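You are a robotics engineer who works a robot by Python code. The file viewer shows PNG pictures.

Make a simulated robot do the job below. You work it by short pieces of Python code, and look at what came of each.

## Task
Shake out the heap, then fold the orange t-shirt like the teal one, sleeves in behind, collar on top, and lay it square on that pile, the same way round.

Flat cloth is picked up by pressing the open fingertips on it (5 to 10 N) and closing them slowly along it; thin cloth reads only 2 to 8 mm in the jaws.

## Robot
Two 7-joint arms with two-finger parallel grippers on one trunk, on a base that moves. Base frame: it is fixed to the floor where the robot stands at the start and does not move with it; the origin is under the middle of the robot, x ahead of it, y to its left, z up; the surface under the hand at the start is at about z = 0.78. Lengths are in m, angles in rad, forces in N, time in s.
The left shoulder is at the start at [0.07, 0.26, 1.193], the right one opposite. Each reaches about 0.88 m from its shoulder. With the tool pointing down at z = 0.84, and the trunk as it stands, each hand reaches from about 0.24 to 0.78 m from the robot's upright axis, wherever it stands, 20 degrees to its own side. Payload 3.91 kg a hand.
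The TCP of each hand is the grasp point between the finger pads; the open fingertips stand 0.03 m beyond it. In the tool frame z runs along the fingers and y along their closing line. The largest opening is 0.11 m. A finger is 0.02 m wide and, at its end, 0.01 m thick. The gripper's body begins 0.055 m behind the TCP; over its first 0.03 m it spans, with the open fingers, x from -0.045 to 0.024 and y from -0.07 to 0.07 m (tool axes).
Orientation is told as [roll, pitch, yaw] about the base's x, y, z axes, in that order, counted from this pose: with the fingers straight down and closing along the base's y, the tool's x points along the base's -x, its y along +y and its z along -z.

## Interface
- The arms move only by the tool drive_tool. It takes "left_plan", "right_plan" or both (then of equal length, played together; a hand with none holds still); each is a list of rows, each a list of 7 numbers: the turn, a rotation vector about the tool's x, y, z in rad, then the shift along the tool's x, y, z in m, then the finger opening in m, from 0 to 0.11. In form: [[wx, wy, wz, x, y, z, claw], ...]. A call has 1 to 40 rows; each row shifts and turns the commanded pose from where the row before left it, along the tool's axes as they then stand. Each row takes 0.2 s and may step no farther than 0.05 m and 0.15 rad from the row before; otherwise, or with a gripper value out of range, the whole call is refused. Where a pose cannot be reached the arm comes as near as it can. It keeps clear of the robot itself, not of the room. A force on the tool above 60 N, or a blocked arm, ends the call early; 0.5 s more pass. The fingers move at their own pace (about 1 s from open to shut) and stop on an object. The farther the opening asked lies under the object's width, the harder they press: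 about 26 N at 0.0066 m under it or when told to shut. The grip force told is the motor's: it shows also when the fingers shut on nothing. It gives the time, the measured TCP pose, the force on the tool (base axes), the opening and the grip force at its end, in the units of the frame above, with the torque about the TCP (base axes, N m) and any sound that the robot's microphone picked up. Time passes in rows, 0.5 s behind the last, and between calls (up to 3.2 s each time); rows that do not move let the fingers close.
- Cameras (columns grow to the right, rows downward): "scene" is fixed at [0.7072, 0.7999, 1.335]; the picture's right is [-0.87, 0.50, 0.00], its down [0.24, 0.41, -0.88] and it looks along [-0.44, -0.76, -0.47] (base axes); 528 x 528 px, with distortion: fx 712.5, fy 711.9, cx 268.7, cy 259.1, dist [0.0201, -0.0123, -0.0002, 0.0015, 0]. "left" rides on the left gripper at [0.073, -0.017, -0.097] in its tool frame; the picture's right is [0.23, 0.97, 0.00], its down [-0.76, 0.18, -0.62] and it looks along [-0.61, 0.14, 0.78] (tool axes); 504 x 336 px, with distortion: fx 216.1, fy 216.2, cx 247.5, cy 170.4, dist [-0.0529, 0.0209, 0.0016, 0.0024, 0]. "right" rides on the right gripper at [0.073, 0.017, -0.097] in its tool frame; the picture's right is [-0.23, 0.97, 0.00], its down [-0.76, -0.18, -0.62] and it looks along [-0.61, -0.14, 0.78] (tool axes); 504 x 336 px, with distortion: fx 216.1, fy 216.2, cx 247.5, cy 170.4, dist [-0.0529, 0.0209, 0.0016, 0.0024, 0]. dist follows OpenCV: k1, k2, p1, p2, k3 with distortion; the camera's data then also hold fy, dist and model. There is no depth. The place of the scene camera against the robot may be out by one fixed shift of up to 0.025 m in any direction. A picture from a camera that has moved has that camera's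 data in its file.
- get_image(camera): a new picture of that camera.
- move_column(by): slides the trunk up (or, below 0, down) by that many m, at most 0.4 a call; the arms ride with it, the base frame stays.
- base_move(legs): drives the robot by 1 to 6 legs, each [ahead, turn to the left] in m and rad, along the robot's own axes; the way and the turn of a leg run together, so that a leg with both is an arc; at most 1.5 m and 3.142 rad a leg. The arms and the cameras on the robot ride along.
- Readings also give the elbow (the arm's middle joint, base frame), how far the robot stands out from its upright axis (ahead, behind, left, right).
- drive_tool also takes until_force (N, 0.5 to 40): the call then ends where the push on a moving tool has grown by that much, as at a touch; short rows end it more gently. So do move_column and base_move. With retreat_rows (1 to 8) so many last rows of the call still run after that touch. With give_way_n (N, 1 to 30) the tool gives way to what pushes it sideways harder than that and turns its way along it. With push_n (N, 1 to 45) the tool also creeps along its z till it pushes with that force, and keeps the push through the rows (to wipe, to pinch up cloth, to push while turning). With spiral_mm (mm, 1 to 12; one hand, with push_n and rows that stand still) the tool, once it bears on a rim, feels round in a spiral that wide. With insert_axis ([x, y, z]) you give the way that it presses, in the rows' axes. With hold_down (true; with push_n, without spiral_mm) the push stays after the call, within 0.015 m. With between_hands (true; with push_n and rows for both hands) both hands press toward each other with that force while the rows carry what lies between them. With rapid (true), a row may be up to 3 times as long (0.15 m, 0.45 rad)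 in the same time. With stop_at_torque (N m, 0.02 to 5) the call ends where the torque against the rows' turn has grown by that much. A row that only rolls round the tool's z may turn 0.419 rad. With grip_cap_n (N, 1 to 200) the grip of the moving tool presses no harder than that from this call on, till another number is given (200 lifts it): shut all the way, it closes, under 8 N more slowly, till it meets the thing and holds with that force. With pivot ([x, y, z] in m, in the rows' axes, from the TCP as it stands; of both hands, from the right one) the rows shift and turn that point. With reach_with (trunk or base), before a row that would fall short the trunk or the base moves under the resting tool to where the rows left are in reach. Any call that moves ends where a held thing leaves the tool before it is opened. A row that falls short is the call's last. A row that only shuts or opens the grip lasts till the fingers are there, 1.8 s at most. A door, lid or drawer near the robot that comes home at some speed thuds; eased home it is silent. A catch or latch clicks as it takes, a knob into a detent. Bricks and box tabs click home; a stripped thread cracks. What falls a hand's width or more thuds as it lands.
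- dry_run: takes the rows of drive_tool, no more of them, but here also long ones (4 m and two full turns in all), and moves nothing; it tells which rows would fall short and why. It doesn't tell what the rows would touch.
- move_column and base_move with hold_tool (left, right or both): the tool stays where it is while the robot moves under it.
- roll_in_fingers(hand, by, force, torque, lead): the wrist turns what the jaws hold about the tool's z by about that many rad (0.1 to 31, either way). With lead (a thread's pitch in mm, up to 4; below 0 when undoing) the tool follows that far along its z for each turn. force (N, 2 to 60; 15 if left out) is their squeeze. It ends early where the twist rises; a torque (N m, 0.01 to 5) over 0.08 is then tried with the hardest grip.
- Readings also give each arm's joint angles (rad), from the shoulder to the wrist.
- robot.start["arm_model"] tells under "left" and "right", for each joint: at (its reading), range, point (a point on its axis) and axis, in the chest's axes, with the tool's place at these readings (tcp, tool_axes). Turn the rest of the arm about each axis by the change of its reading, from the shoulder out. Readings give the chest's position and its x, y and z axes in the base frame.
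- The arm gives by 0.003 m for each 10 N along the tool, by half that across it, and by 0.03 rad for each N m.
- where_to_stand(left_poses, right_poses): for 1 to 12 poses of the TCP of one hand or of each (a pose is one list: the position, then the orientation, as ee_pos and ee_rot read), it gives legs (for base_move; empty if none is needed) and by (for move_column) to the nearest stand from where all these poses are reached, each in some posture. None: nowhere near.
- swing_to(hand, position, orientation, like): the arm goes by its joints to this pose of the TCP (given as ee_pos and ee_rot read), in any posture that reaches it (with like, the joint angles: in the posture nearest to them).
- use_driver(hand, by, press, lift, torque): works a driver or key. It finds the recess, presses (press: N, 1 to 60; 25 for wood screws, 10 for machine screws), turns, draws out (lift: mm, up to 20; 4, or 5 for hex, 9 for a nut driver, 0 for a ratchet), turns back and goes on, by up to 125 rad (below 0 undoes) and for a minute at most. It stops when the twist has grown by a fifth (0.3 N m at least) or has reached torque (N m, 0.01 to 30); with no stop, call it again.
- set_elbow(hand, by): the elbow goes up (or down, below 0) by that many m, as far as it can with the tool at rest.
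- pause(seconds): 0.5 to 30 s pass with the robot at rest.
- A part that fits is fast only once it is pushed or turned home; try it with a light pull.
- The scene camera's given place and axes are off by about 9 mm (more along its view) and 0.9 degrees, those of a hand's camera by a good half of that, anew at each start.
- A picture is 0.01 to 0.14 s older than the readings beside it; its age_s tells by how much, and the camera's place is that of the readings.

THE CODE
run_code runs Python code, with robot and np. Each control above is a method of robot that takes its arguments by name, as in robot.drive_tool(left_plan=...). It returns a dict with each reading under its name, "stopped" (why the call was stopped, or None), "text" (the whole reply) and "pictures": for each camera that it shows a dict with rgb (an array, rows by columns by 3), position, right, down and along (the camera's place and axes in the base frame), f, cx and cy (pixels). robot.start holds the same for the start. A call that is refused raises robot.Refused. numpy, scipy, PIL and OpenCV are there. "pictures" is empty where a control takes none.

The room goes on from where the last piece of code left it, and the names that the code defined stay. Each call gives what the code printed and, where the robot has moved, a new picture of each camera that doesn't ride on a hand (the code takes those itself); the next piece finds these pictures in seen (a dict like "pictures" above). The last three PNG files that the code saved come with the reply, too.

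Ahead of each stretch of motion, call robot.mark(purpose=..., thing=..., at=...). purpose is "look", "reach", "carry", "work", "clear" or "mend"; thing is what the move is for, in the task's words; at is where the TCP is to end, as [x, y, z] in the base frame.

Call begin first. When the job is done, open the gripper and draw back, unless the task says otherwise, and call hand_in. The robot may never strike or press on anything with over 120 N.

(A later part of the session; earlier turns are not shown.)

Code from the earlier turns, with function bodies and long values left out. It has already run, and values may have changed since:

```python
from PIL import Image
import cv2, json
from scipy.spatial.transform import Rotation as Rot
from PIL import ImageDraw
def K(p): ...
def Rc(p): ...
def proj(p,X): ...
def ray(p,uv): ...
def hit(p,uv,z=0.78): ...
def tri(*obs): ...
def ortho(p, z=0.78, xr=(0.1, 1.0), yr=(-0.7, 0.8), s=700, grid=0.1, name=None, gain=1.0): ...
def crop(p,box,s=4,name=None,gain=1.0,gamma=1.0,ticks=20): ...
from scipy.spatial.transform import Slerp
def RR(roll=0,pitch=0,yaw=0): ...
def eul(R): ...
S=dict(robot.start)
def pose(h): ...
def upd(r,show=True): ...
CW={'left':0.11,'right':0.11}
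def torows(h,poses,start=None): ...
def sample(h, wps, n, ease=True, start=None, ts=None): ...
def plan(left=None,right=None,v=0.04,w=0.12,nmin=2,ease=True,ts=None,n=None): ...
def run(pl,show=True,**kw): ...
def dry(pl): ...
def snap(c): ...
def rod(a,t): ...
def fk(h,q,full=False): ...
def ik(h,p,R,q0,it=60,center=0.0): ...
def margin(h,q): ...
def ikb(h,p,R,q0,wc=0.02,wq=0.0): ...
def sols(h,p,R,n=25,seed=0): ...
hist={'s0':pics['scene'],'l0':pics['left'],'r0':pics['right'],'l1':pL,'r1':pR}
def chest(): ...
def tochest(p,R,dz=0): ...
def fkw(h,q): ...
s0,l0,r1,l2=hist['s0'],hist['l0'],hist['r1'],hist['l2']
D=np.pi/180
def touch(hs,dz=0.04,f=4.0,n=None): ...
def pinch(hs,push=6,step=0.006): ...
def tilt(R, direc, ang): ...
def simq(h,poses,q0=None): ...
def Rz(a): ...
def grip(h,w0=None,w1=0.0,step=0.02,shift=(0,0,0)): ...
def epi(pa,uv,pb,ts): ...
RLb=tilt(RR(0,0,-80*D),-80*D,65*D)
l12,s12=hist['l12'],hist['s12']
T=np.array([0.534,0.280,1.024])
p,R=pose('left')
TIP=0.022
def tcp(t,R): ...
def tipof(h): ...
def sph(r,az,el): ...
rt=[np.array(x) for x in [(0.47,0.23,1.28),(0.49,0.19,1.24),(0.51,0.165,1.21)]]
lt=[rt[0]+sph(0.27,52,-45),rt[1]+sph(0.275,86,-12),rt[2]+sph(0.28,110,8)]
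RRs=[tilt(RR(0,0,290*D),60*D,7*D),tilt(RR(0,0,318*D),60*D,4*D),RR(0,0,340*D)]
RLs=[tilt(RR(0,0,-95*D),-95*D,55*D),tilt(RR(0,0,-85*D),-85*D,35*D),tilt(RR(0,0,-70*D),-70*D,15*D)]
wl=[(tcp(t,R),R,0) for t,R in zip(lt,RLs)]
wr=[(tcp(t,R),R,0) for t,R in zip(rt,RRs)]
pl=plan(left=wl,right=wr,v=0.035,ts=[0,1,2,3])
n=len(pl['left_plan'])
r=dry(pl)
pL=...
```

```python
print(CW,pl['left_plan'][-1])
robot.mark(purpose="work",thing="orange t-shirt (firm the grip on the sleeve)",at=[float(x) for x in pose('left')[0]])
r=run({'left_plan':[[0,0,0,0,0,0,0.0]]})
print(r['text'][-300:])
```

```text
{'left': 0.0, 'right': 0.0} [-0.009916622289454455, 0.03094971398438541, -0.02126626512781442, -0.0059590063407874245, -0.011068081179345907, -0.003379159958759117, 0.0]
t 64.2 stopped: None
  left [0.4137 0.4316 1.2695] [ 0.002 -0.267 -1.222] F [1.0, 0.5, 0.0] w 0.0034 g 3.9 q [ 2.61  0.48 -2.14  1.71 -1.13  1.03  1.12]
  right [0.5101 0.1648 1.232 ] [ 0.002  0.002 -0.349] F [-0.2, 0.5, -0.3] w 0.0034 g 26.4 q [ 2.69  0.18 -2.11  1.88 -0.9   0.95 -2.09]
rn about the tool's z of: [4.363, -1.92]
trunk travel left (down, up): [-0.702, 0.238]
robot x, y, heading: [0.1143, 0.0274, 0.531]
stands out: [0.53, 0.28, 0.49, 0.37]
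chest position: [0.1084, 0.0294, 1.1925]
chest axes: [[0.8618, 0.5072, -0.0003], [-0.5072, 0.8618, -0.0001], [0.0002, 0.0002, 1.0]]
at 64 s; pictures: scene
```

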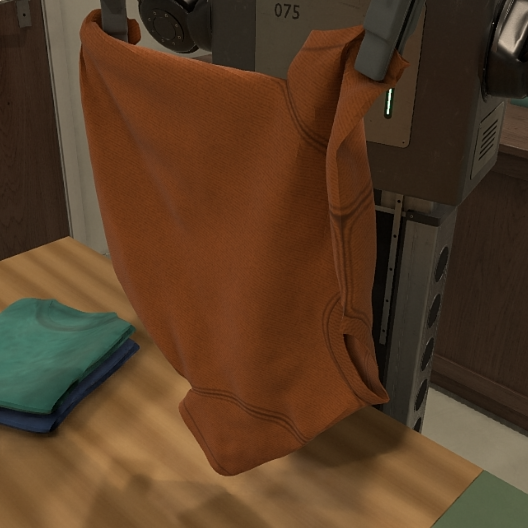

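```python
s=seen['scene']
a,b=tipof('right'),tipof('left');print(a,b)
def onplane(p,uv,a,b,off=0):
    n=np.cross(b-a,[0,0,1]);n/=np.linalg.norm(n);d=ray(p,uv)
    X=p['position']+d*((a+off*n-p['position'])@n)/(d@n); e=(b-a)*[1,1,0];e/=np.linalg.norm(e)
    return np.round([(X-a)@e,X[2]],3)
for nm,uv in dict(grip=(113,35),armpit2=(283,78),lowleft=(110,260),armpit1=(192,388),cuffb=(180,403),cufft=(222,474),sh1=(308,438),neck1=(388,400),neck2=(345,332),sh2=(340,215),lgrip=(372,72)).items(): print(nm,onplane(s,uv,a,b))
pR=snap('right');crop(pR,(0,0,504,260),2.4,'b.png',gain=1.6)
```

```text
[0.5100737  0.16485639 1.21000009] [0.41572512 0.42616011 1.24827957]
grip [0.014 1.213]
armpit2 [0.205 1.206]
lowleft [-0.029  0.975]
armpit1 [0.087 0.863]
cuffb [0.066 0.832]
cufft [0.126 0.766]
sh1 [0.238 0.884]
neck1 [0.315 0.969]
neck2 [0.271 1.014]
sh2 [0.261 1.114]
lgrip [0.28  1.222]
at 65 s; pictures: b.png
```

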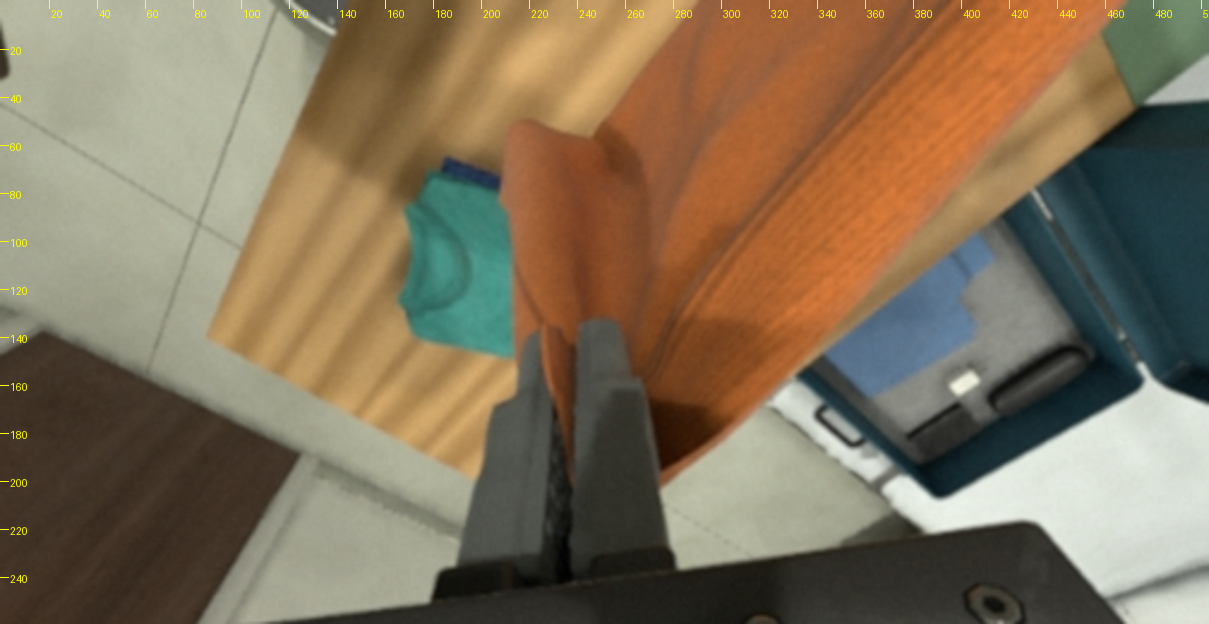

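```python
import matplotlib
A_=hit(s0,(68,236.5),0.781);B_=hit(s0,(483,472),0.781);print(A_,B_,np.degrees(np.arctan2(*(B_-A_)[[1,0]]))-90)
def reachmap(dz,lean=0):
    for f in np.arange(0.80,0.19,-0.05):
        row='';q=np.array([1.7,0.3,-2.1,1.7,-1.0,0.1,0.0])
        for l in np.arange(0.45,-0.41,-0.05):
            R=tilt(RR(0,0,np.pi),0,lean*D)
            q,e=ikb('left',np.array([f,l,0.781-1.1925-dz])-0.03*R[:,2],R,q,wc=0.004)
            row+='  #' if e<1.5e-3 else '  .'
        print(f'{f:.2f}',row)
    print('    ',''.join(f'{int(round(l*100)):3d}' for l in np.arange(0.45,-0.41,-0.05)))
for dz,ln in((0,0),(-0.12,0),(0,25)): print(dz,ln);reachmap(dz,ln)
```

```text
Traceback (most recent call last):
  File "code45", line 2, in <module>
    import matplotlib
ModuleNotFoundError: No module named 'matplotlib'
at 65 s; pictures: none, as the robot has not moved
```

```python
A_=hit(s0,(68,236.5),0.781);B_=hit(s0,(483,472),0.781);print(A_,B_,np.degrees(np.arctan2(*(B_-A_)[[1,0]]))-90)
def reachmap(dz,lean=0):
    for f in np.arange(0.80,0.19,-0.05):
        row='';q=np.array([1.7,0.3,-2.1,1.7,-1.0,0.1,0.0])
        for l in np.arange(0.45,-0.41,-0.05):
            R=tilt(RR(0,0,np.pi),0,lean*D)
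            q,e=ikb('left',np.array([f,l,0.781-1.1925-dz])-0.03*R[:,2],R,q,wc=0.004)
            row+='  #' if e<1.5e-3 else '  .'
        print(f'{f:.2f}',row)
    print('    ',''.join(f'{int(round(l*100)):3d}' for l in np.arange(0.45,-0.41,-0.05)))
for dz,ln in((0,0),(-0.12,0),(0,25)): print(dz,ln);reachmap(dz,ln)
```

```text
[ 0.45425674 -0.3389724   0.781     ] [0.23401819 0.43031164 0.781     ] 15.975903229825462
0 0
0.80   .  .  .  .  .  .  .  .  .  .  .  .  .  .  .  .  .  .
0.75   .  .  .  .  .  .  .  .  .  .  .  .  .  .  .  .  .  .
0.70   .  .  .  #  #  .  .  .  .  .  .  .  .  .  .  .  .  .
0.65   #  #  #  #  #  #  #  #  #  .  .  .  .  .  .  .  .  .
0.60   #  #  #  #  #  #  #  #  #  #  .  .  .  .  .  .  .  .
0.55   #  #  #  #  #  #  #  #  #  #  #  .  .  .  .  .  .  .
0.50   #  #  #  #  #  #  #  #  #  #  #  #  .  .  .  .  .  .
0.45   #  #  #  #  #  #  #  #  #  #  #  #  .  .  .  .  .  .
0.40   #  #  #  #  #  #  #  #  #  #  #  #  .  .  .  .  .  .
0.35   #  #  #  #  #  #  #  #  #  #  #  #  .  .  .  .  .  .
0.30   #  #  #  #  #  #  #  #  #  #  #  #  .  .  .  .  .  .
0.25   #  #  .  .  .  .  #  #  #  #  #  .  .  .  .  .  .  .
0.20   #  .  .  .  .  .  .  .  #  #  .  .  .  .  .  .  .  .
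      45 40 35 30 25 20 15 10  5  0 -5-10-15-20-25-30-35-40
-0.12 0
0.80   .  .  .  .  .  .  .  .  .  .  .  .  .  .  .  .  .  .
0.75   .  .  .  .  .  .  .  .  .  .  .  .  .  .  .  .  .  .
0.70   .  .  #  #  #  #  #  .  .  .  .  .  .  .  .  .  .  .
0.65   #  #  #  #  #  #  #  #  #  #  .  .  .  .  .  .  .  .
0.60   #  #  #  #  #  #  #  #  #  #  #  .  .  .  .  .  .  .
0.55   #  #  #  #  #  #  #  #  #  #  #  #  .  .  .  .  .  .
0.50   #  #  #  #  #  #  #  #  #  #  #  #  .  .  .  .  .  .
0.45   #  #  #  #  #  #  #  #  #  #  #  #  .  .  .  .  .  .
0.40   #  #  #  #  #  #  #  #  #  #  #  #  .  .  .  .  .  .
0.35   #  #  #  #  #  #  #  #  #  #  #  #  .  .  .  .  .  .
0.30   #  .  .  .  .  .  .  #  #  #  #  #  .  .  .  .  .  .
0.25   .  .  .  .  .  .  .  .  #  #  #  .  .  .  .  .  .  .
0.20   .  .  .  .  .  .  .  .  .  #  .  .  .  .  .  .  .  .
      45 40 35 30 25 20 15 10  5  0 -5-10-15-20-25-30-35-40
0 25
0.80   .  #  #  #  #  #  .  .  .  .  .  .  .  .  .  .  .  .
0.75   #  #  #  #  #  #  #  #  #  #  .  .  .  .  .  .  .  .
0.70   #  #  #  #  #  #  #  #  #  #  #  #  .  .  .  .  .  .
0.65   #  #  #  #  #  #  #  #  #  #  #  #  .  .  .  .  .  .
0.60   #  #  #  #  #  #  #  #  #  #  #  #  #  .  .  .  .  .
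0.55   #  #  #  #  #  #  #  #  #  #  #  #  #  .  .  .  .  .
0.50   #  #  #  #  #  #  #  #  #  #  #  #  .  .  .  .  .  .
0.45   #  #  #  #  #  #  #  #  #  #  #  #  .  .  .  .  .  .
0.40   #  #  #  #  #  #  #  #  #  #  #  .  .  .  .  .  .  .
0.35   #  #  #  #  .  .  #  #  #  .  .  .  .  .  .  .  .  .
0.30   #  #  .  .  .  .  .  #  .  .  .  .  .  #  .  .  .  .
0.25   #  .  .  .  .  .  .  .  .  .  .  .  .  .  .  .  .  .
0.20   #  .  .  .  .  .  .  .  .  .  .  .  .  .  .  .  .  .
      45 40 35 30 25 20 15 10  5  0 -5-10-15-20-25-30-35-40
at 65 s; pictures: none, as the robot has not moved
```

```python
rt=np.array([0.525,0.165,1.245]); lt=rt+sph(0.292,110,4)
RRs=tilt(RR(0,0,358*D),20*D,18*D); RLs=tilt(tilt(RR(0,0,-70*D),-70*D,8*D),20*D,18*D)
pl=plan(left=[(tcp(lt,RLs),RLs,0)],right=[(tcp(rt,RRs),RRs,0)],v=0.03,w=0.12)
fw=np.array([np.cos(20*D),np.sin(20*D),0]); up=np.array([0,0,1.])
offs=[0.045*up+0.02*fw,-0.02*up-0.015*fw,0.05*up+0.025*fw,-0.02*up-0.015*fw,0.05*up+0.025*fw,-0.02*up-0.015*fw,0.02*up,0*up]
sh={}
for h,t,R in(('left',lt,RLs),('right',rt,RRs)):
    sh[h+'_plan']=torows(h,[(tcp(t,R)+o,R,0) for o in offs],start=(tcp(t,R),R))
allp={k:pl[k]+sh[k] for k in pl}
r=dry(allp)
if 'short' not in r['text']:
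    robot.mark(purpose="work",thing="orange t-shirt (shake it out)",at=[float(x) for x in tcp(lt,RLs)])
    run(allp,rapid=True)
```

```text
13 rows: every row is in reach
t 69.0 stopped: None
  left [0.4183 0.4383 1.2868] [ 0.311 -0.129 -1.267] F [0.2, 0.0, 0.4] w 0.0034 g 4.0 q [ 2.66  0.54 -2.    1.86 -1.17  0.71  1.19]
  right [0.5188 0.1616 1.2662] [ 0.119 -0.297 -0.056] F [0.1, 0.4, 0.0] w 0.0034 g 26.0 q [ 2.74  0.2  -1.95  1.96 -1.13  0.72 -2.41]
at 69 s; pictures: scene
```

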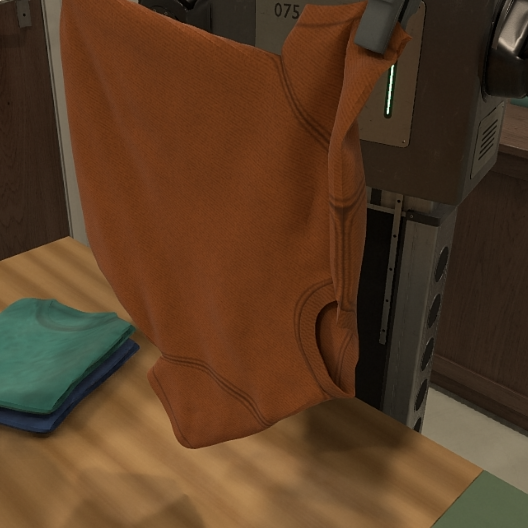

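```python
s=snap('scene');hist['s14']=s;crop(s,(0,0,528,528),2,'a.png',gain=1.6)
pL=snap('left');crop(pL,(0,0,504,260),2.2,'b.png',gain=1.6)
pR=snap('right');crop(pR,(0,0,504,260),2.2,'c.png',gain=1.6)
```

```text
at 71 s; pictures: a.png, b.png, c.png
```

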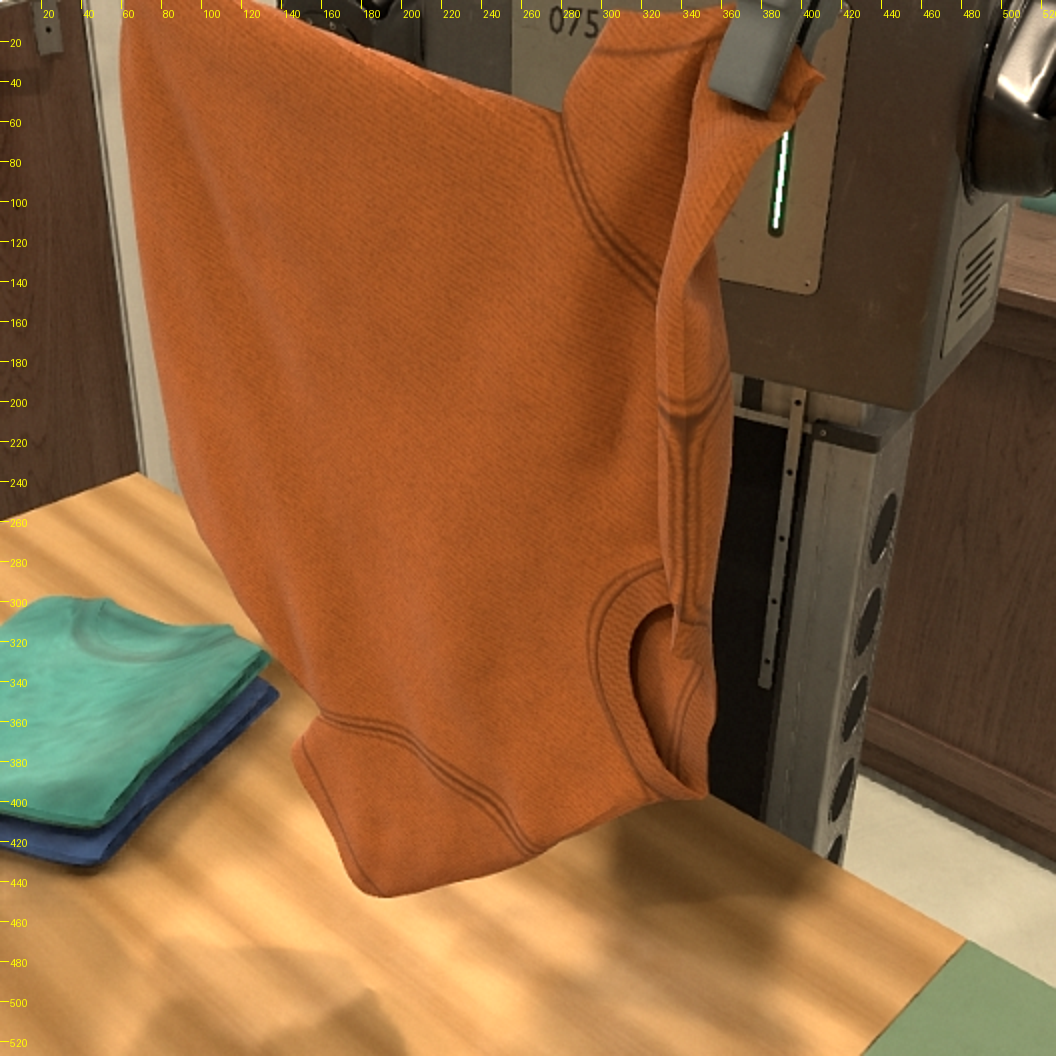

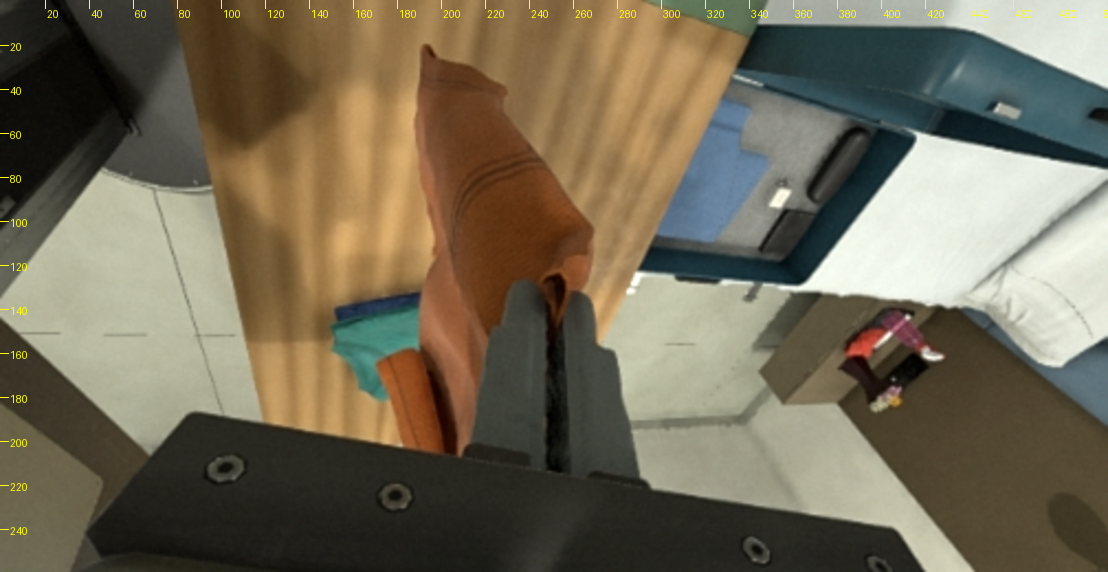

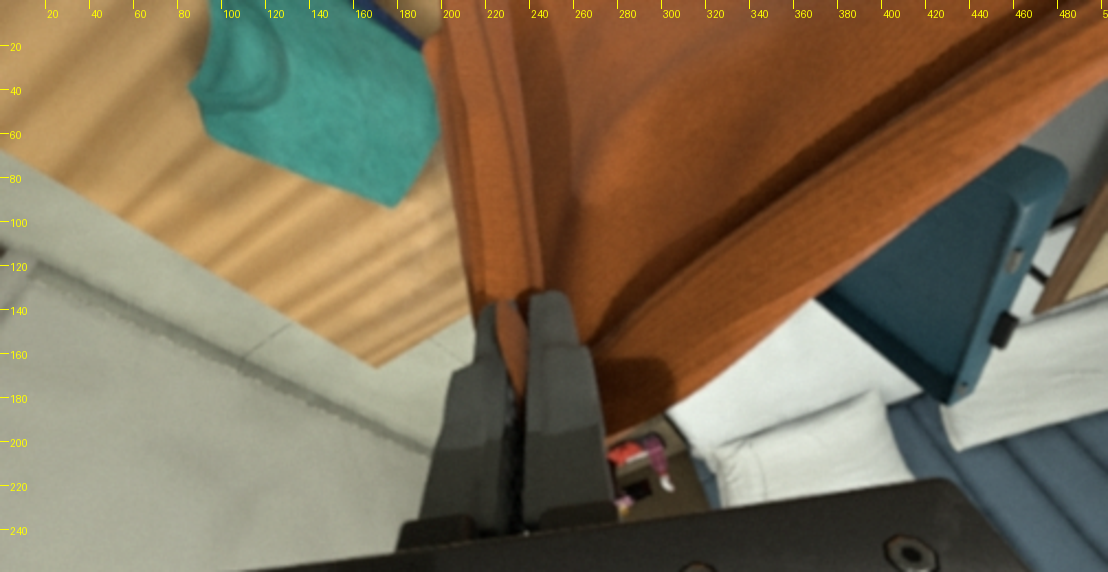

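```python
s14=s
a,b=tipof('right'),tipof('left');print(a,b)
print('neck1',tri((s14,(352,398)),(pL,(193,21))),'neck2',tri((s14,(338,325)),(pL,(229,40))))
for off in(0,0.02,-0.02):
  print(off,{nm:onplane(s14,uv,a,b,off).tolist() for nm,uv in dict(armpit2=(280,58),armpit1=(158,355),cuffb=(146,373),cufft=(188,447),sh1=(268,427),neck1=(352,398),sh2=(340,205)).items()})
ortho(hist['r3'],z=0.815,xr=(0.42,0.82),yr=(-0.2,0.22),s=2000,grid=0.05,name='a.png',gain=1.7)
ortho(hist['r0'],z=0.815,xr=(0.42,0.82),yr=(-0.2,0.22),s=2000,grid=0.05,name='b.png',gain=1.7)
ortho(hist['r1'],z=0.815,xr=(0.42,0.82),yr=(-0.2,0.22),s=2000,grid=0.05,name='c.png',gain=1.7)
```

```text
[0.52532899 0.16384992 1.24531196] [0.42552996 0.43774293 1.26602941]
neck1 (array([0.42225016, 0.43342576, 0.96095171]), [0.004506908963919134, 0.0045069089639191715]) neck2 (array([0.45476684, 0.45298821, 1.05444225]), [0.004547148555860708, 0.0045471485558606205])
0 {'armpit2': [0.219, 1.224], 'armpit1': [0.059, 0.897], 'cuffb': [0.036, 0.863], 'cufft': [0.096, 0.793], 'sh1': [0.208, 0.885], 'neck1': [0.296, 0.966], 'sh2': [0.275, 1.129]}
0.02 {'armpit2': [0.236, 1.229], 'armpit1': [0.084, 0.92], 'cuffb': [0.062, 0.887], 'cufft': [0.118, 0.821], 'sh1': [0.225, 0.908], 'neck1': [0.309, 0.985], 'sh2': [0.289, 1.139]}
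-0.02 {'armpit2': [0.203, 1.218], 'armpit1': [0.035, 0.875], 'cuffb': [0.011, 0.838], 'cufft': [0.073, 0.765], 'sh1': [0.191, 0.862], 'neck1': [0.284, 0.947], 'sh2': [0.262, 1.118]}
at 71 s; pictures: a.png, b.png, c.png
```

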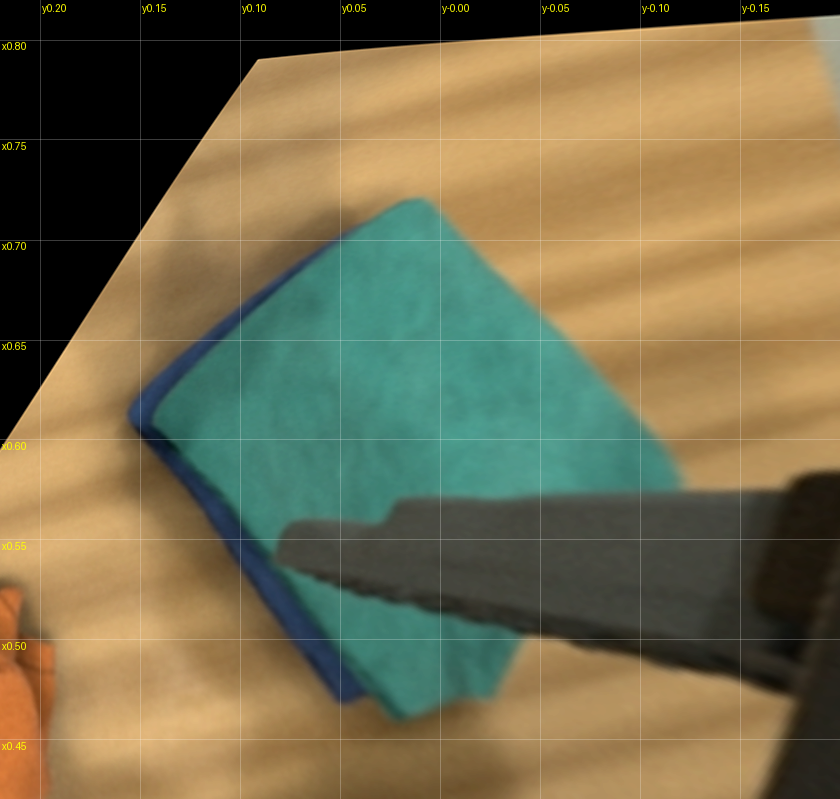

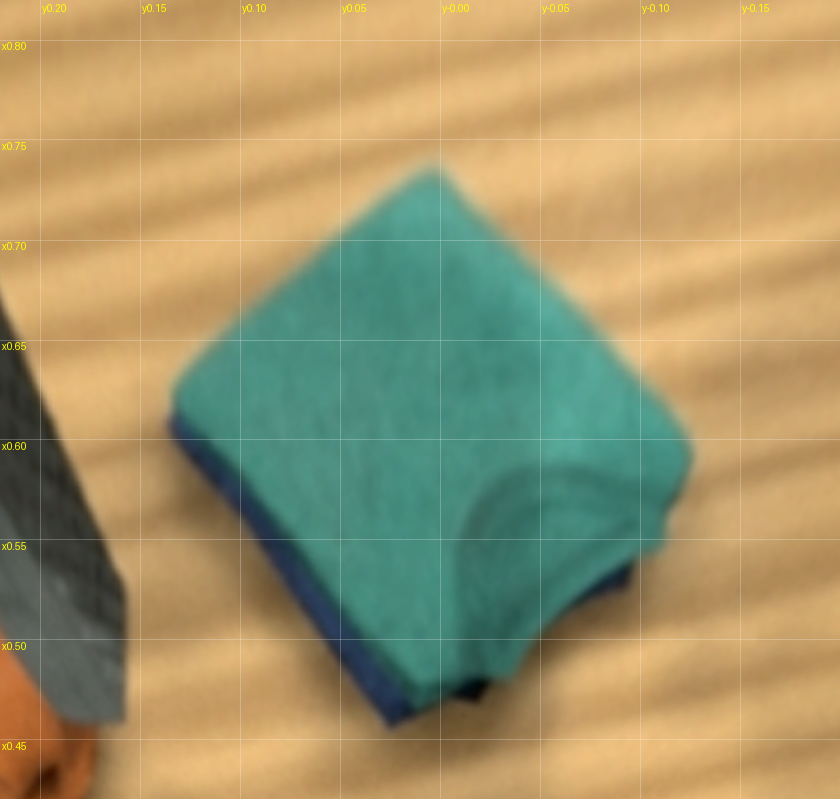

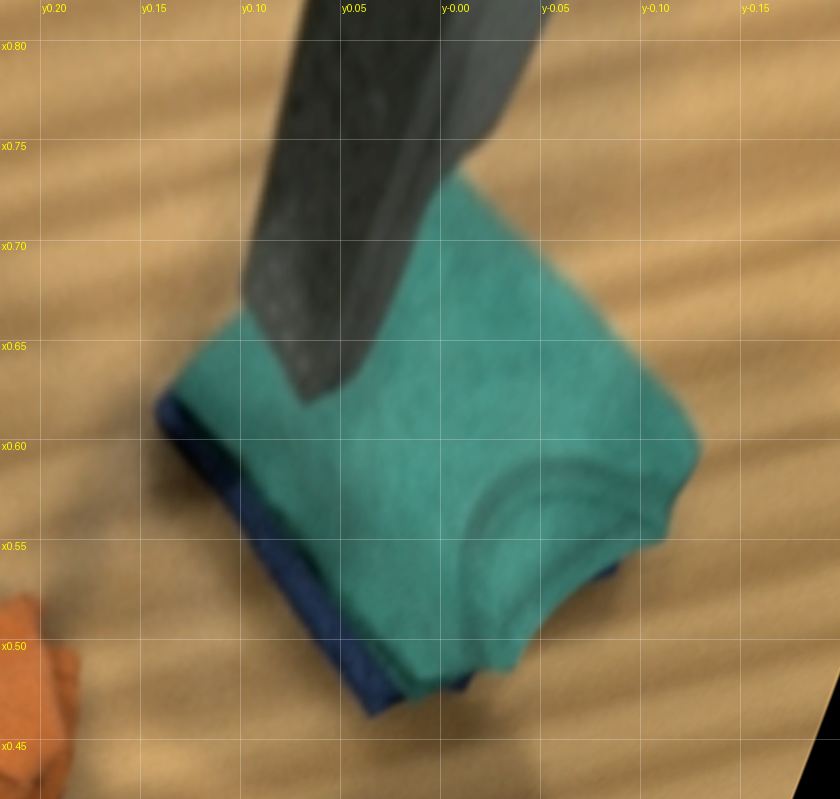

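```python
AL=40*D; ea=np.array([np.cos(AL),np.sin(AL),0]); en=np.array([-np.sin(AL),np.cos(AL),0]); ZT=0.781
def AN(a,n,z): return a*ea+n*en+np.array([0,0,z])
def toAN(X): X=np.asarray(X); return np.array([X@ea,X@en,X[2]])
for nm,X in dict(base=(0.1143,0.0274,0),pile1=(0.47,0.05,0),pile2=(0.613,0.157,0),sock1=(0.52,0.65,0),sock2=(0.39,0.615,0),sock3=(0.28,0.58,0)).items(): print(nm,np.round(toAN(X),3))
def tochest2(p,R,hd,dz=0,b=None):
    b=S['robot x, y, heading'][:2] if b is None else b
    A=Rz(hd); return A.T@(np.array(p)-np.array([b[0],b[1],S['chest position'][2]+dz]))+np.array([0.005,-0.004,0]),A.T@R
NC=-0.085; A0=0.425
def laypath(t):
    # t 0..1: returns tips (right,left)
    slide=0.045*(1-t)
    nR,nL=NC-0.14,NC-0.228
    nc=NC+0.235-t*0.36          # line where the sheet leaves the table
    th=np.interp(t,[0,0.15,0.5,0.8,1],[88,70,58,45,12])*D
    out=[]
    for nf,a in((nR,A0+0.01),(nL,A0+0.312)):
        d=nc-nf; k=0.975
        out.append(AN(a,nc+slide-d*np.cos(th)*k,ZT+0.012+d*np.sin(th)*k))
    return out
def RLlay(lean=25,side=0): return tilt(tilt(RR(0,0,AL+np.pi),AL,lean*D),AL+np.pi/2,side*D)
def RRlay(side=0): return tilt(RR(0,0,350*D),AL+np.pi/2,side*D)
for t in np.linspace(0,1,11):
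    tr,tl=laypath(t); row=''
    for hd in range(70,9,-5):
        ok=[]
        for h,tp,R,q0 in(('right',tr,RRlay(),[2.2,0.1,-2,1.8,-1,0.5,-2]),('left',tl,RLlay(30),[2.2,0.1,-2,1.3,-1,0.5,0])):
            q,e=ikb(h,*tochest2(tcp(tp,R),R,hd*D),np.array(q0),wc=0.004); ok.append(e<1.5e-3 and margin(h,q)>0.04)
        row+=' '+('R' if ok[0] else '.')+('L' if ok[1] else '.')
    print(f'{t:.1f}',row,np.round(toAN(tr),3),np.round(toAN(tl),3),round(np.linalg.norm(tr-tl),3))
print('   ',''.join(f'{h:3d}' for h in range(70,9,-5)))
```

```text
base [ 0.105 -0.052  0.   ]
pile1 [ 0.392 -0.264  0.   ]
pile2 [ 0.571 -0.274  0.   ]
sock1 [0.816 0.164 0.   ]
sock2 [0.694 0.22  0.   ]
sock3 [0.587 0.264 0.   ]
0.0  R. RL RL RL .L .L .L .L .L .L .L .. .. [0.435 0.182 1.158] [0.737 0.179 1.244] 0.314
0.1  R. R. RL RL RL RL RL RL .L .L .L .L .L [0.435 0.075 1.114] [0.737 0.054 1.197] 0.314
0.2  R. R. R. R. RL RL RL RL RL RL .L .L .L [0.435 0.005 1.067] [ 0.737 -0.027  1.147] 0.314
0.3  .. .. R. R. RL RL RL RL RL RL RL .L .L [ 0.435 -0.037  1.029] [ 0.737 -0.074  1.106] 0.314
0.4  .. .. .. .. R. RL RL RL RL RL RL RL .L [ 0.435 -0.075  0.991] [ 0.737 -0.116  1.066] 0.314
0.5  .. .. .. .. .. R. RL RL RL RL RL RL .L [ 0.435 -0.108  0.954] [ 0.737 -0.154  1.027] 0.314
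0.6  .. .. .. .. .. R. R. RL RL RL RL RL RL [ 0.435 -0.14   0.918] [ 0.737 -0.191  0.987] 0.314
0.7  .. .. .. .. .. .. R. R. RL RL RL RL RL [ 0.435 -0.167  0.884] [ 0.737 -0.223  0.949] 0.314
0.8  .. .. .. .. .. .. R. R. R. RL RL RL RL [ 0.435 -0.189  0.853] [ 0.737 -0.25   0.914] 0.314
0.9  .. .. .. .. .. R. R. R. R. RL RL RL RL [ 0.435 -0.213  0.817] [ 0.737 -0.289  0.858] 0.314
1.0  .. .. .. .. .. R. R. R. R. RL RL RL RL [ 0.435 -0.224  0.796] [ 0.737 -0.308  0.814] 0.314
     70 65 60 55 50 45 40 35 30 25 20 15 10
at 71 s; pictures: none, as the robot has not moved
```

```python
hd0=S['robot x, y, heading'][2]
def feas(h,tp,R,hd=None,q0=None,dz=0):
    q0=q0 if q0 is not None else ([2.2,0.1,-2,1.8,-1,0.5,-2] if h=='right' else [2.2,0.1,-2,1.3,-1,0.5,0])
    q,e=ikb(h,*tochest2(tcp(tp,R),R,hd0 if hd is None else hd,dz),np.array(q0,float),wc=0.004); return round(margin(h,q),2) if e<1.5e-3 else -round(e,3)
for t in (0,0.05,0.1,0.2,0.3):
    tr,tl=laypath(t);print('R',t,[feas('right',tr+[0,0,0.03*(t==0)],RRlay(sd)) for sd in (0,15,30,45,60)],'L',[feas('left',tl+[0,0,0.03*(t==0)],RLlay(ln)) for ln in (20,25,30,35,40)])
for t in (0.6,0.7,0.8,0.9,1):
    tr,tl=laypath(t);print('L',t,[[feas('left',tl,RLlay(ln,sd)) for sd in (0,-10,-20,-30)] for ln in (20,30)],feas('right',tr,RRlay(0)))
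```

```text
R 0 [np.float64(-0.077), np.float64(-0.026), np.float64(0.08), np.float64(0.2), np.float64(0.28)] L [np.float64(0.19), np.float64(0.2), np.float64(0.2), np.float64(0.2), np.float64(0.2)]
R 0.05 [np.float64(-0.042), np.float64(0.05), np.float64(0.2), np.float64(0.32), np.float64(0.41)] L [np.float64(0.25), np.float64(0.25), np.float64(0.25), np.float64(0.25), np.float64(0.25)]
R 0.1 [np.float64(-0.007), np.float64(0.17), np.float64(0.32), np.float64(0.42), np.float64(0.32)] L [np.float64(0.28), np.float64(0.29), np.float64(0.29), np.float64(0.29), np.float64(0.28)]
R 0.2 [np.float64(0.13), np.float64(0.32), np.float64(0.35), np.float64(0.25), np.float64(0.2)] L [np.float64(0.32), np.float64(0.32), np.float64(0.32), np.float64(0.32), np.float64(0.31)]
R 0.3 [np.float64(0.21), np.float64(0.37), np.float64(0.25), np.float64(0.18), np.float64(0.16)] L [np.float64(0.33), np.float64(0.33), np.float64(0.32), np.float64(0.32), np.float64(0.31)]
L 0.6 [[np.float64(0.14), np.float64(0.31), np.float64(0.45), np.float64(0.53)], [np.float64(0.17), np.float64(0.31), np.float64(0.42), np.float64(0.5)]] 0.28
L 0.7 [[np.float64(0.03), np.float64(0.22), np.float64(0.37), np.float64(0.5)], [np.float64(0.08), np.float64(0.23), np.float64(0.37), np.float64(0.5)]] 0.26
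L 0.8 [[np.float64(-0.007), np.float64(0.13), np.float64(0.29), np.float64(0.43)], [np.float64(0.01), np.float64(0.16), np.float64(0.31), np.float64(0.43)]] 0.27
L 0.9 [[np.float64(-0.026), np.float64(0.02), np.float64(0.16), np.float64(0.3)], [np.float64(-0.005), np.float64(0.08), np.float64(0.2), np.float64(0.32)]] 0.3
L 1 [[np.float64(-0.039), np.float64(-0.013), np.float64(0.07), np.float64(0.21)], [np.float64(-0.021), np.float64(0.03), np.float64(0.14), np.float64(0.25)]] 0.32
at 71 s; pictures: none, as the robot has not moved
```

```python
tr0,tl0=tipof('right'),tipof('left'); tr1,tl1=[x+[0,0,0.03] for x in laypath(0)]
def pairpath(tr0,tl0,tr1,tl1,Rr0,Rl0,Rr1,Rl1,m=4):
    c0,c1=(tr0+tl0)/2,(tr1+tl1)/2; d0,d1=tl0-tr0,tl1-tr1
    f=lambda d:np.array([np.linalg.norm(d),np.degrees(np.arctan2(d[1],d[0])),np.degrees(np.arcsin(d[2]/np.linalg.norm(d)))])
    a0,a1=f(d0),f(d1); wr=[];wl=[]
    for t in np.arange(1,m+1)/m:
        c=c0+(c1-c0)*t; d=sph(*(a0+(a1-a0)*t))
        Rr=Slerp([0,1],Rot.from_matrix([Rr0,Rr1]))(t).as_matrix();Rl=Slerp([0,1],Rot.from_matrix([Rl0,Rl1]))(t).as_matrix()
        wr.append((tcp(c-d/2,Rr),Rr,0));wl.append((tcp(c+d/2,Rl),Rl,0))
    return wr,wl
wr,wl=pairpath(tr0,tl0,tr1,tl1,pose('right')[1],pose('left')[1],RRlay(35),RLlay(25))
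pl=plan(left=wl,right=wr,v=0.032,w=0.12,ts=range(5))
r=dry(pl)
if 'short' not in r['text']:
    robot.mark(purpose="carry",thing="orange t-shirt (to the start of the lay-down)",at=[float(x) for x in wl[-1][0]])
    run(pl)
    s=snap('scene');hist['s15']=s
    pL=snap('left');crop(pL,(0,0,504,260),2.2,'b.png',gain=1.6)
    pR=snap('right');crop(pR,(0,0,504,260),2.2,'c.png',gain=1.6)
```

```text
17 rows: every row is in reach
t 75.6 stopped: None
  left [0.4411 0.6065 1.2936] [ 0.005  0.443 -2.44 ] F [0.1, -0.6, 0.5] w 0.0034 g 3.8 q [ 2.65  0.49 -2.32  1.54 -1.24  0.52 -0.5 ]
  right [0.2231 0.4097 1.2069] [ 0.422  0.457 -0.07 ] F [-0.1, 0.1, 0.0] w 0.0034 g 25.8 q [ 2.3  -0.28 -1.52  1.61 -0.68  0.43 -1.66]
at 76 s; pictures: scene, b.png, c.png
```

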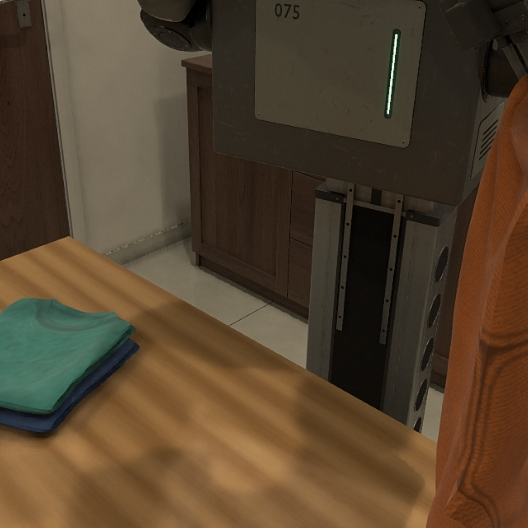

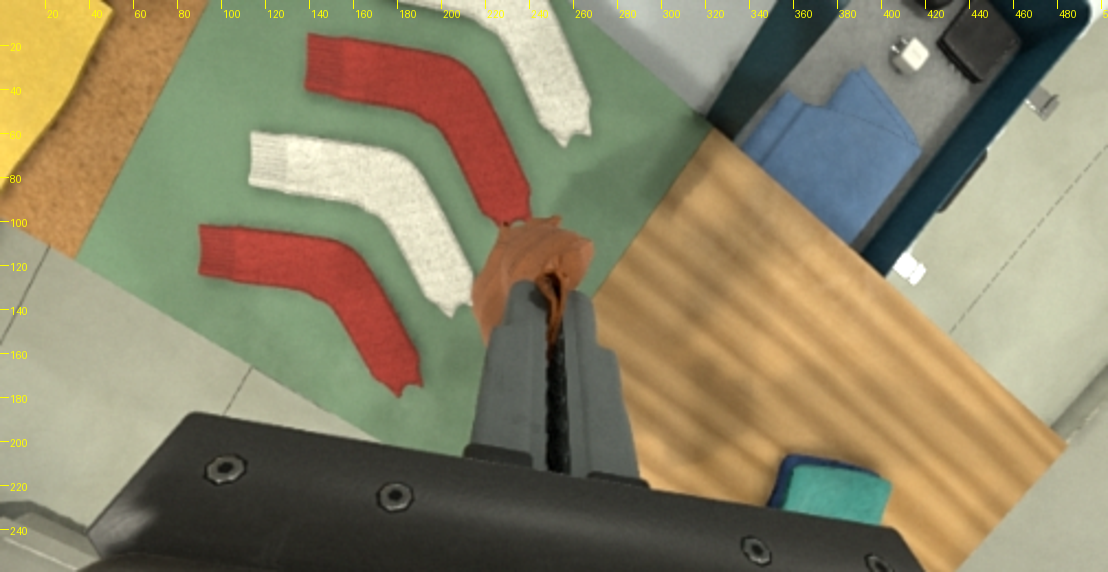

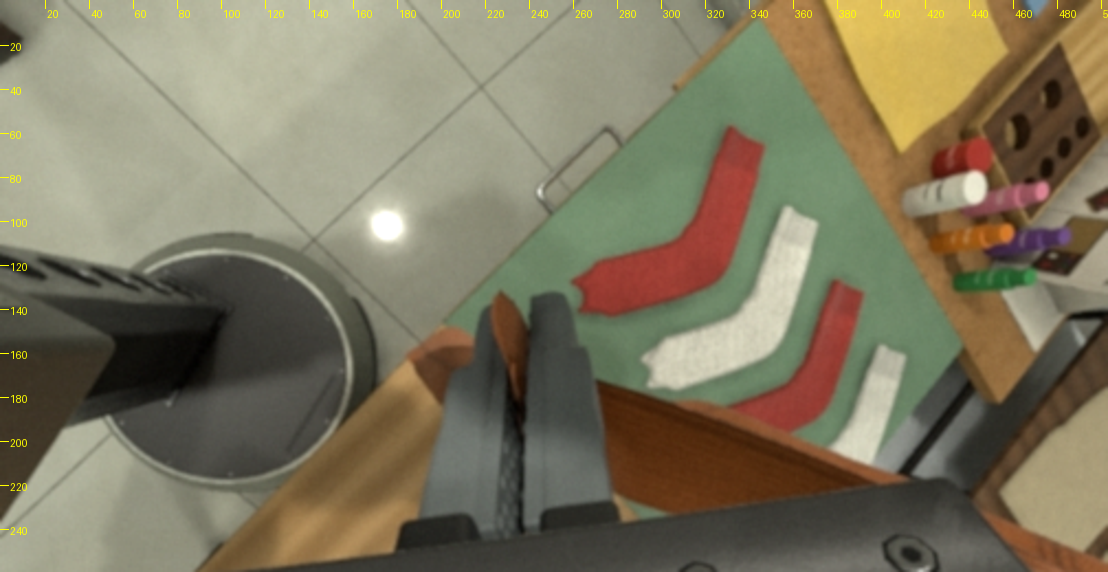

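```python
def laywp(t):
    tr,tl=laypath(t)
    Rr_=RRlay(np.interp(t,[0,0.45,1],[35,5,0])); Rl_=RLlay(np.interp(t,[0,1],[25,28]),np.interp(t,[0,0.5,1],[0,-4,-20]))
    return (tcp(tr,Rr_),Rr_,0),(tcp(tl,Rl_),Rl_,0)
T_=[0.04,0.1,0.2,0.3,0.4,0.5,0.6]
wr=[laywp(t)[0] for t in T_];wl=[laywp(t)[1] for t in T_]
ts=np.r_[0,np.cumsum(np.linalg.norm(np.diff([pose('left')[0]]+[w[0] for w in wl],axis=0),axis=1))]
pl=plan(left=wl,right=wr,v=0.04,w=0.12,ts=ts)
r=dry(pl)
if 'short' not in r['text']:
    robot.mark(purpose="work",thing="orange t-shirt (lay it flat, face down)",at=[float(x) for x in laywp(1)[1][0]])
    run(pl)
    s=snap('scene');hist['s16']=s
    pL=snap('left');hist['l16']=pL;crop(pL,(0,0,504,260),2.4,'b.png',gain=1.6)
    pR=snap('right');crop(pR,(0,0,504,260),2.2,'c.png',gain=1.6)
```

```text
16 rows: every row is in reach
t 80.8 stopped: None
  left [0.6771 0.3233 1.0058] [ 0.141  0.459 -2.384] F [0.3, -0.2, 1.0] w 0.0034 g 4.1 q [ 1.99 -0.17 -2.15  1.32 -0.96  0.08  0.17]
  right [0.4229 0.171  0.9397] [ 0.038  0.049 -0.175] F [0.3, 0.3, -0.1] w 0.0032 g 25.7 q [ 2.03 -0.01 -2.06  2.26 -0.86  0.04 -1.82]
at 81 s; pictures: scene, b.png, c.png
```

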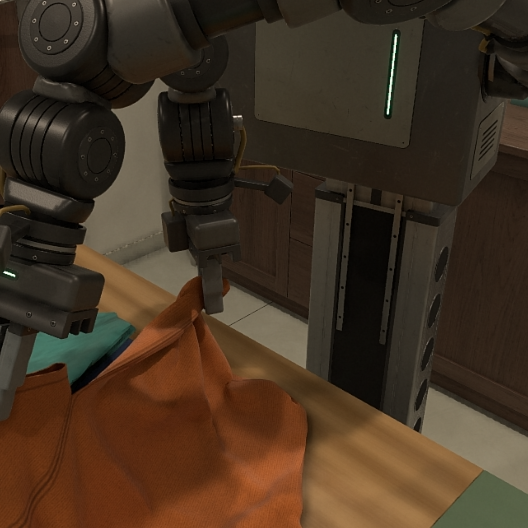

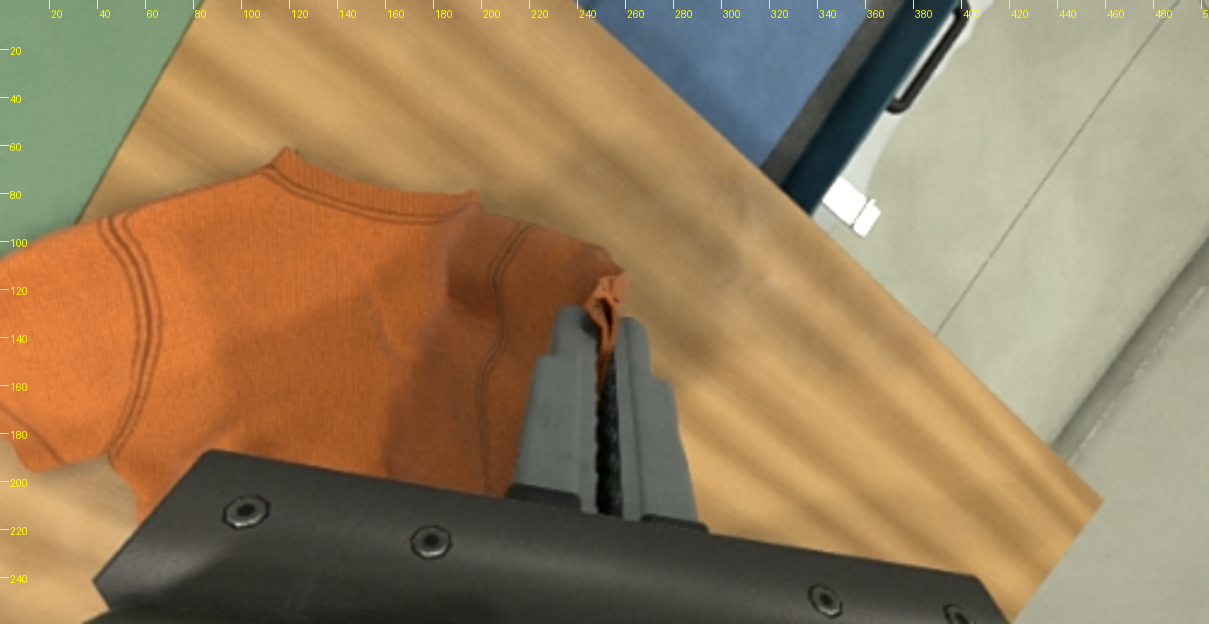

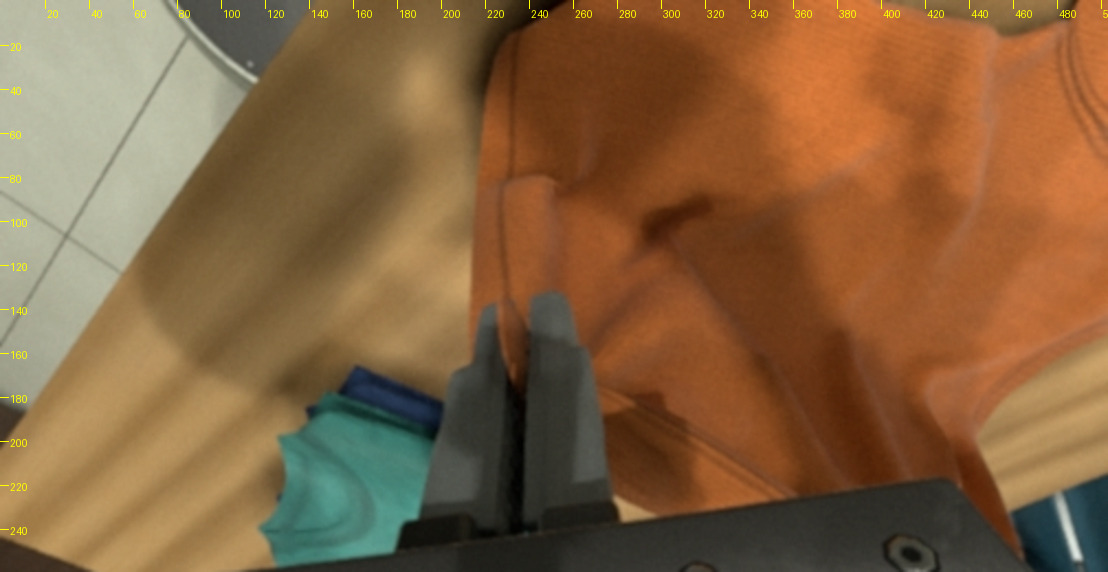

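```python
def orthoAN(p,z=0.784,ar=(0.33,0.88),nr=(-0.40,0.25),s=1700,grid=0.05,name=None,gain=1.6,al=None):
    al=AL if al is None else al
    e1=np.array([np.cos(al),np.sin(al),0]);e2=np.array([-np.sin(al),np.cos(al),0])
    xs=ar[1]-np.arange(int((ar[1]-ar[0])*s))/s; ys=nr[1]-np.arange(int((nr[1]-nr[0])*s))/s
    X,Y=np.meshgrid(xs,ys,indexing='ij')
    u=proj(p,X[...,None]*e1+Y[...,None]*e2+[0,0,z]).astype(np.float32)
    im=cv2.remap(p['rgb'],u[...,0],u[...,1],cv2.INTER_CUBIC)
    I=Image.fromarray(np.clip(im*float(gain),0,255).astype(np.uint8)); d=ImageDraw.Draw(I,'RGBA')
    for x in np.arange(np.ceil(ar[0]/grid)*grid,ar[1],grid):
        r=(ar[1]-x)*s; d.line([(0,r),(I.width,r)],fill=(255,255,255,55)); d.text((2,r),f'a{x:.2f}',fill=(255,255,0,255))
    for y in np.arange(np.ceil(nr[0]/grid)*grid,nr[1],grid):
        c=(nr[1]-y)*s; d.line([(c,0),(c,I.height)],fill=(255,255,255,55)); d.text((c+2,2),f'n{y:.2f}',fill=(255,255,0,255))
    if name: I.save(name)
    return I
hist['r16']=pR
orthoAN(pL,name='a.png');orthoAN(pR,name='b.png')
crop(s,(100,260,360,528),4,'c.png',gain=1.7)
```

```text
at 81 s; pictures: a.png, b.png, c.png
```

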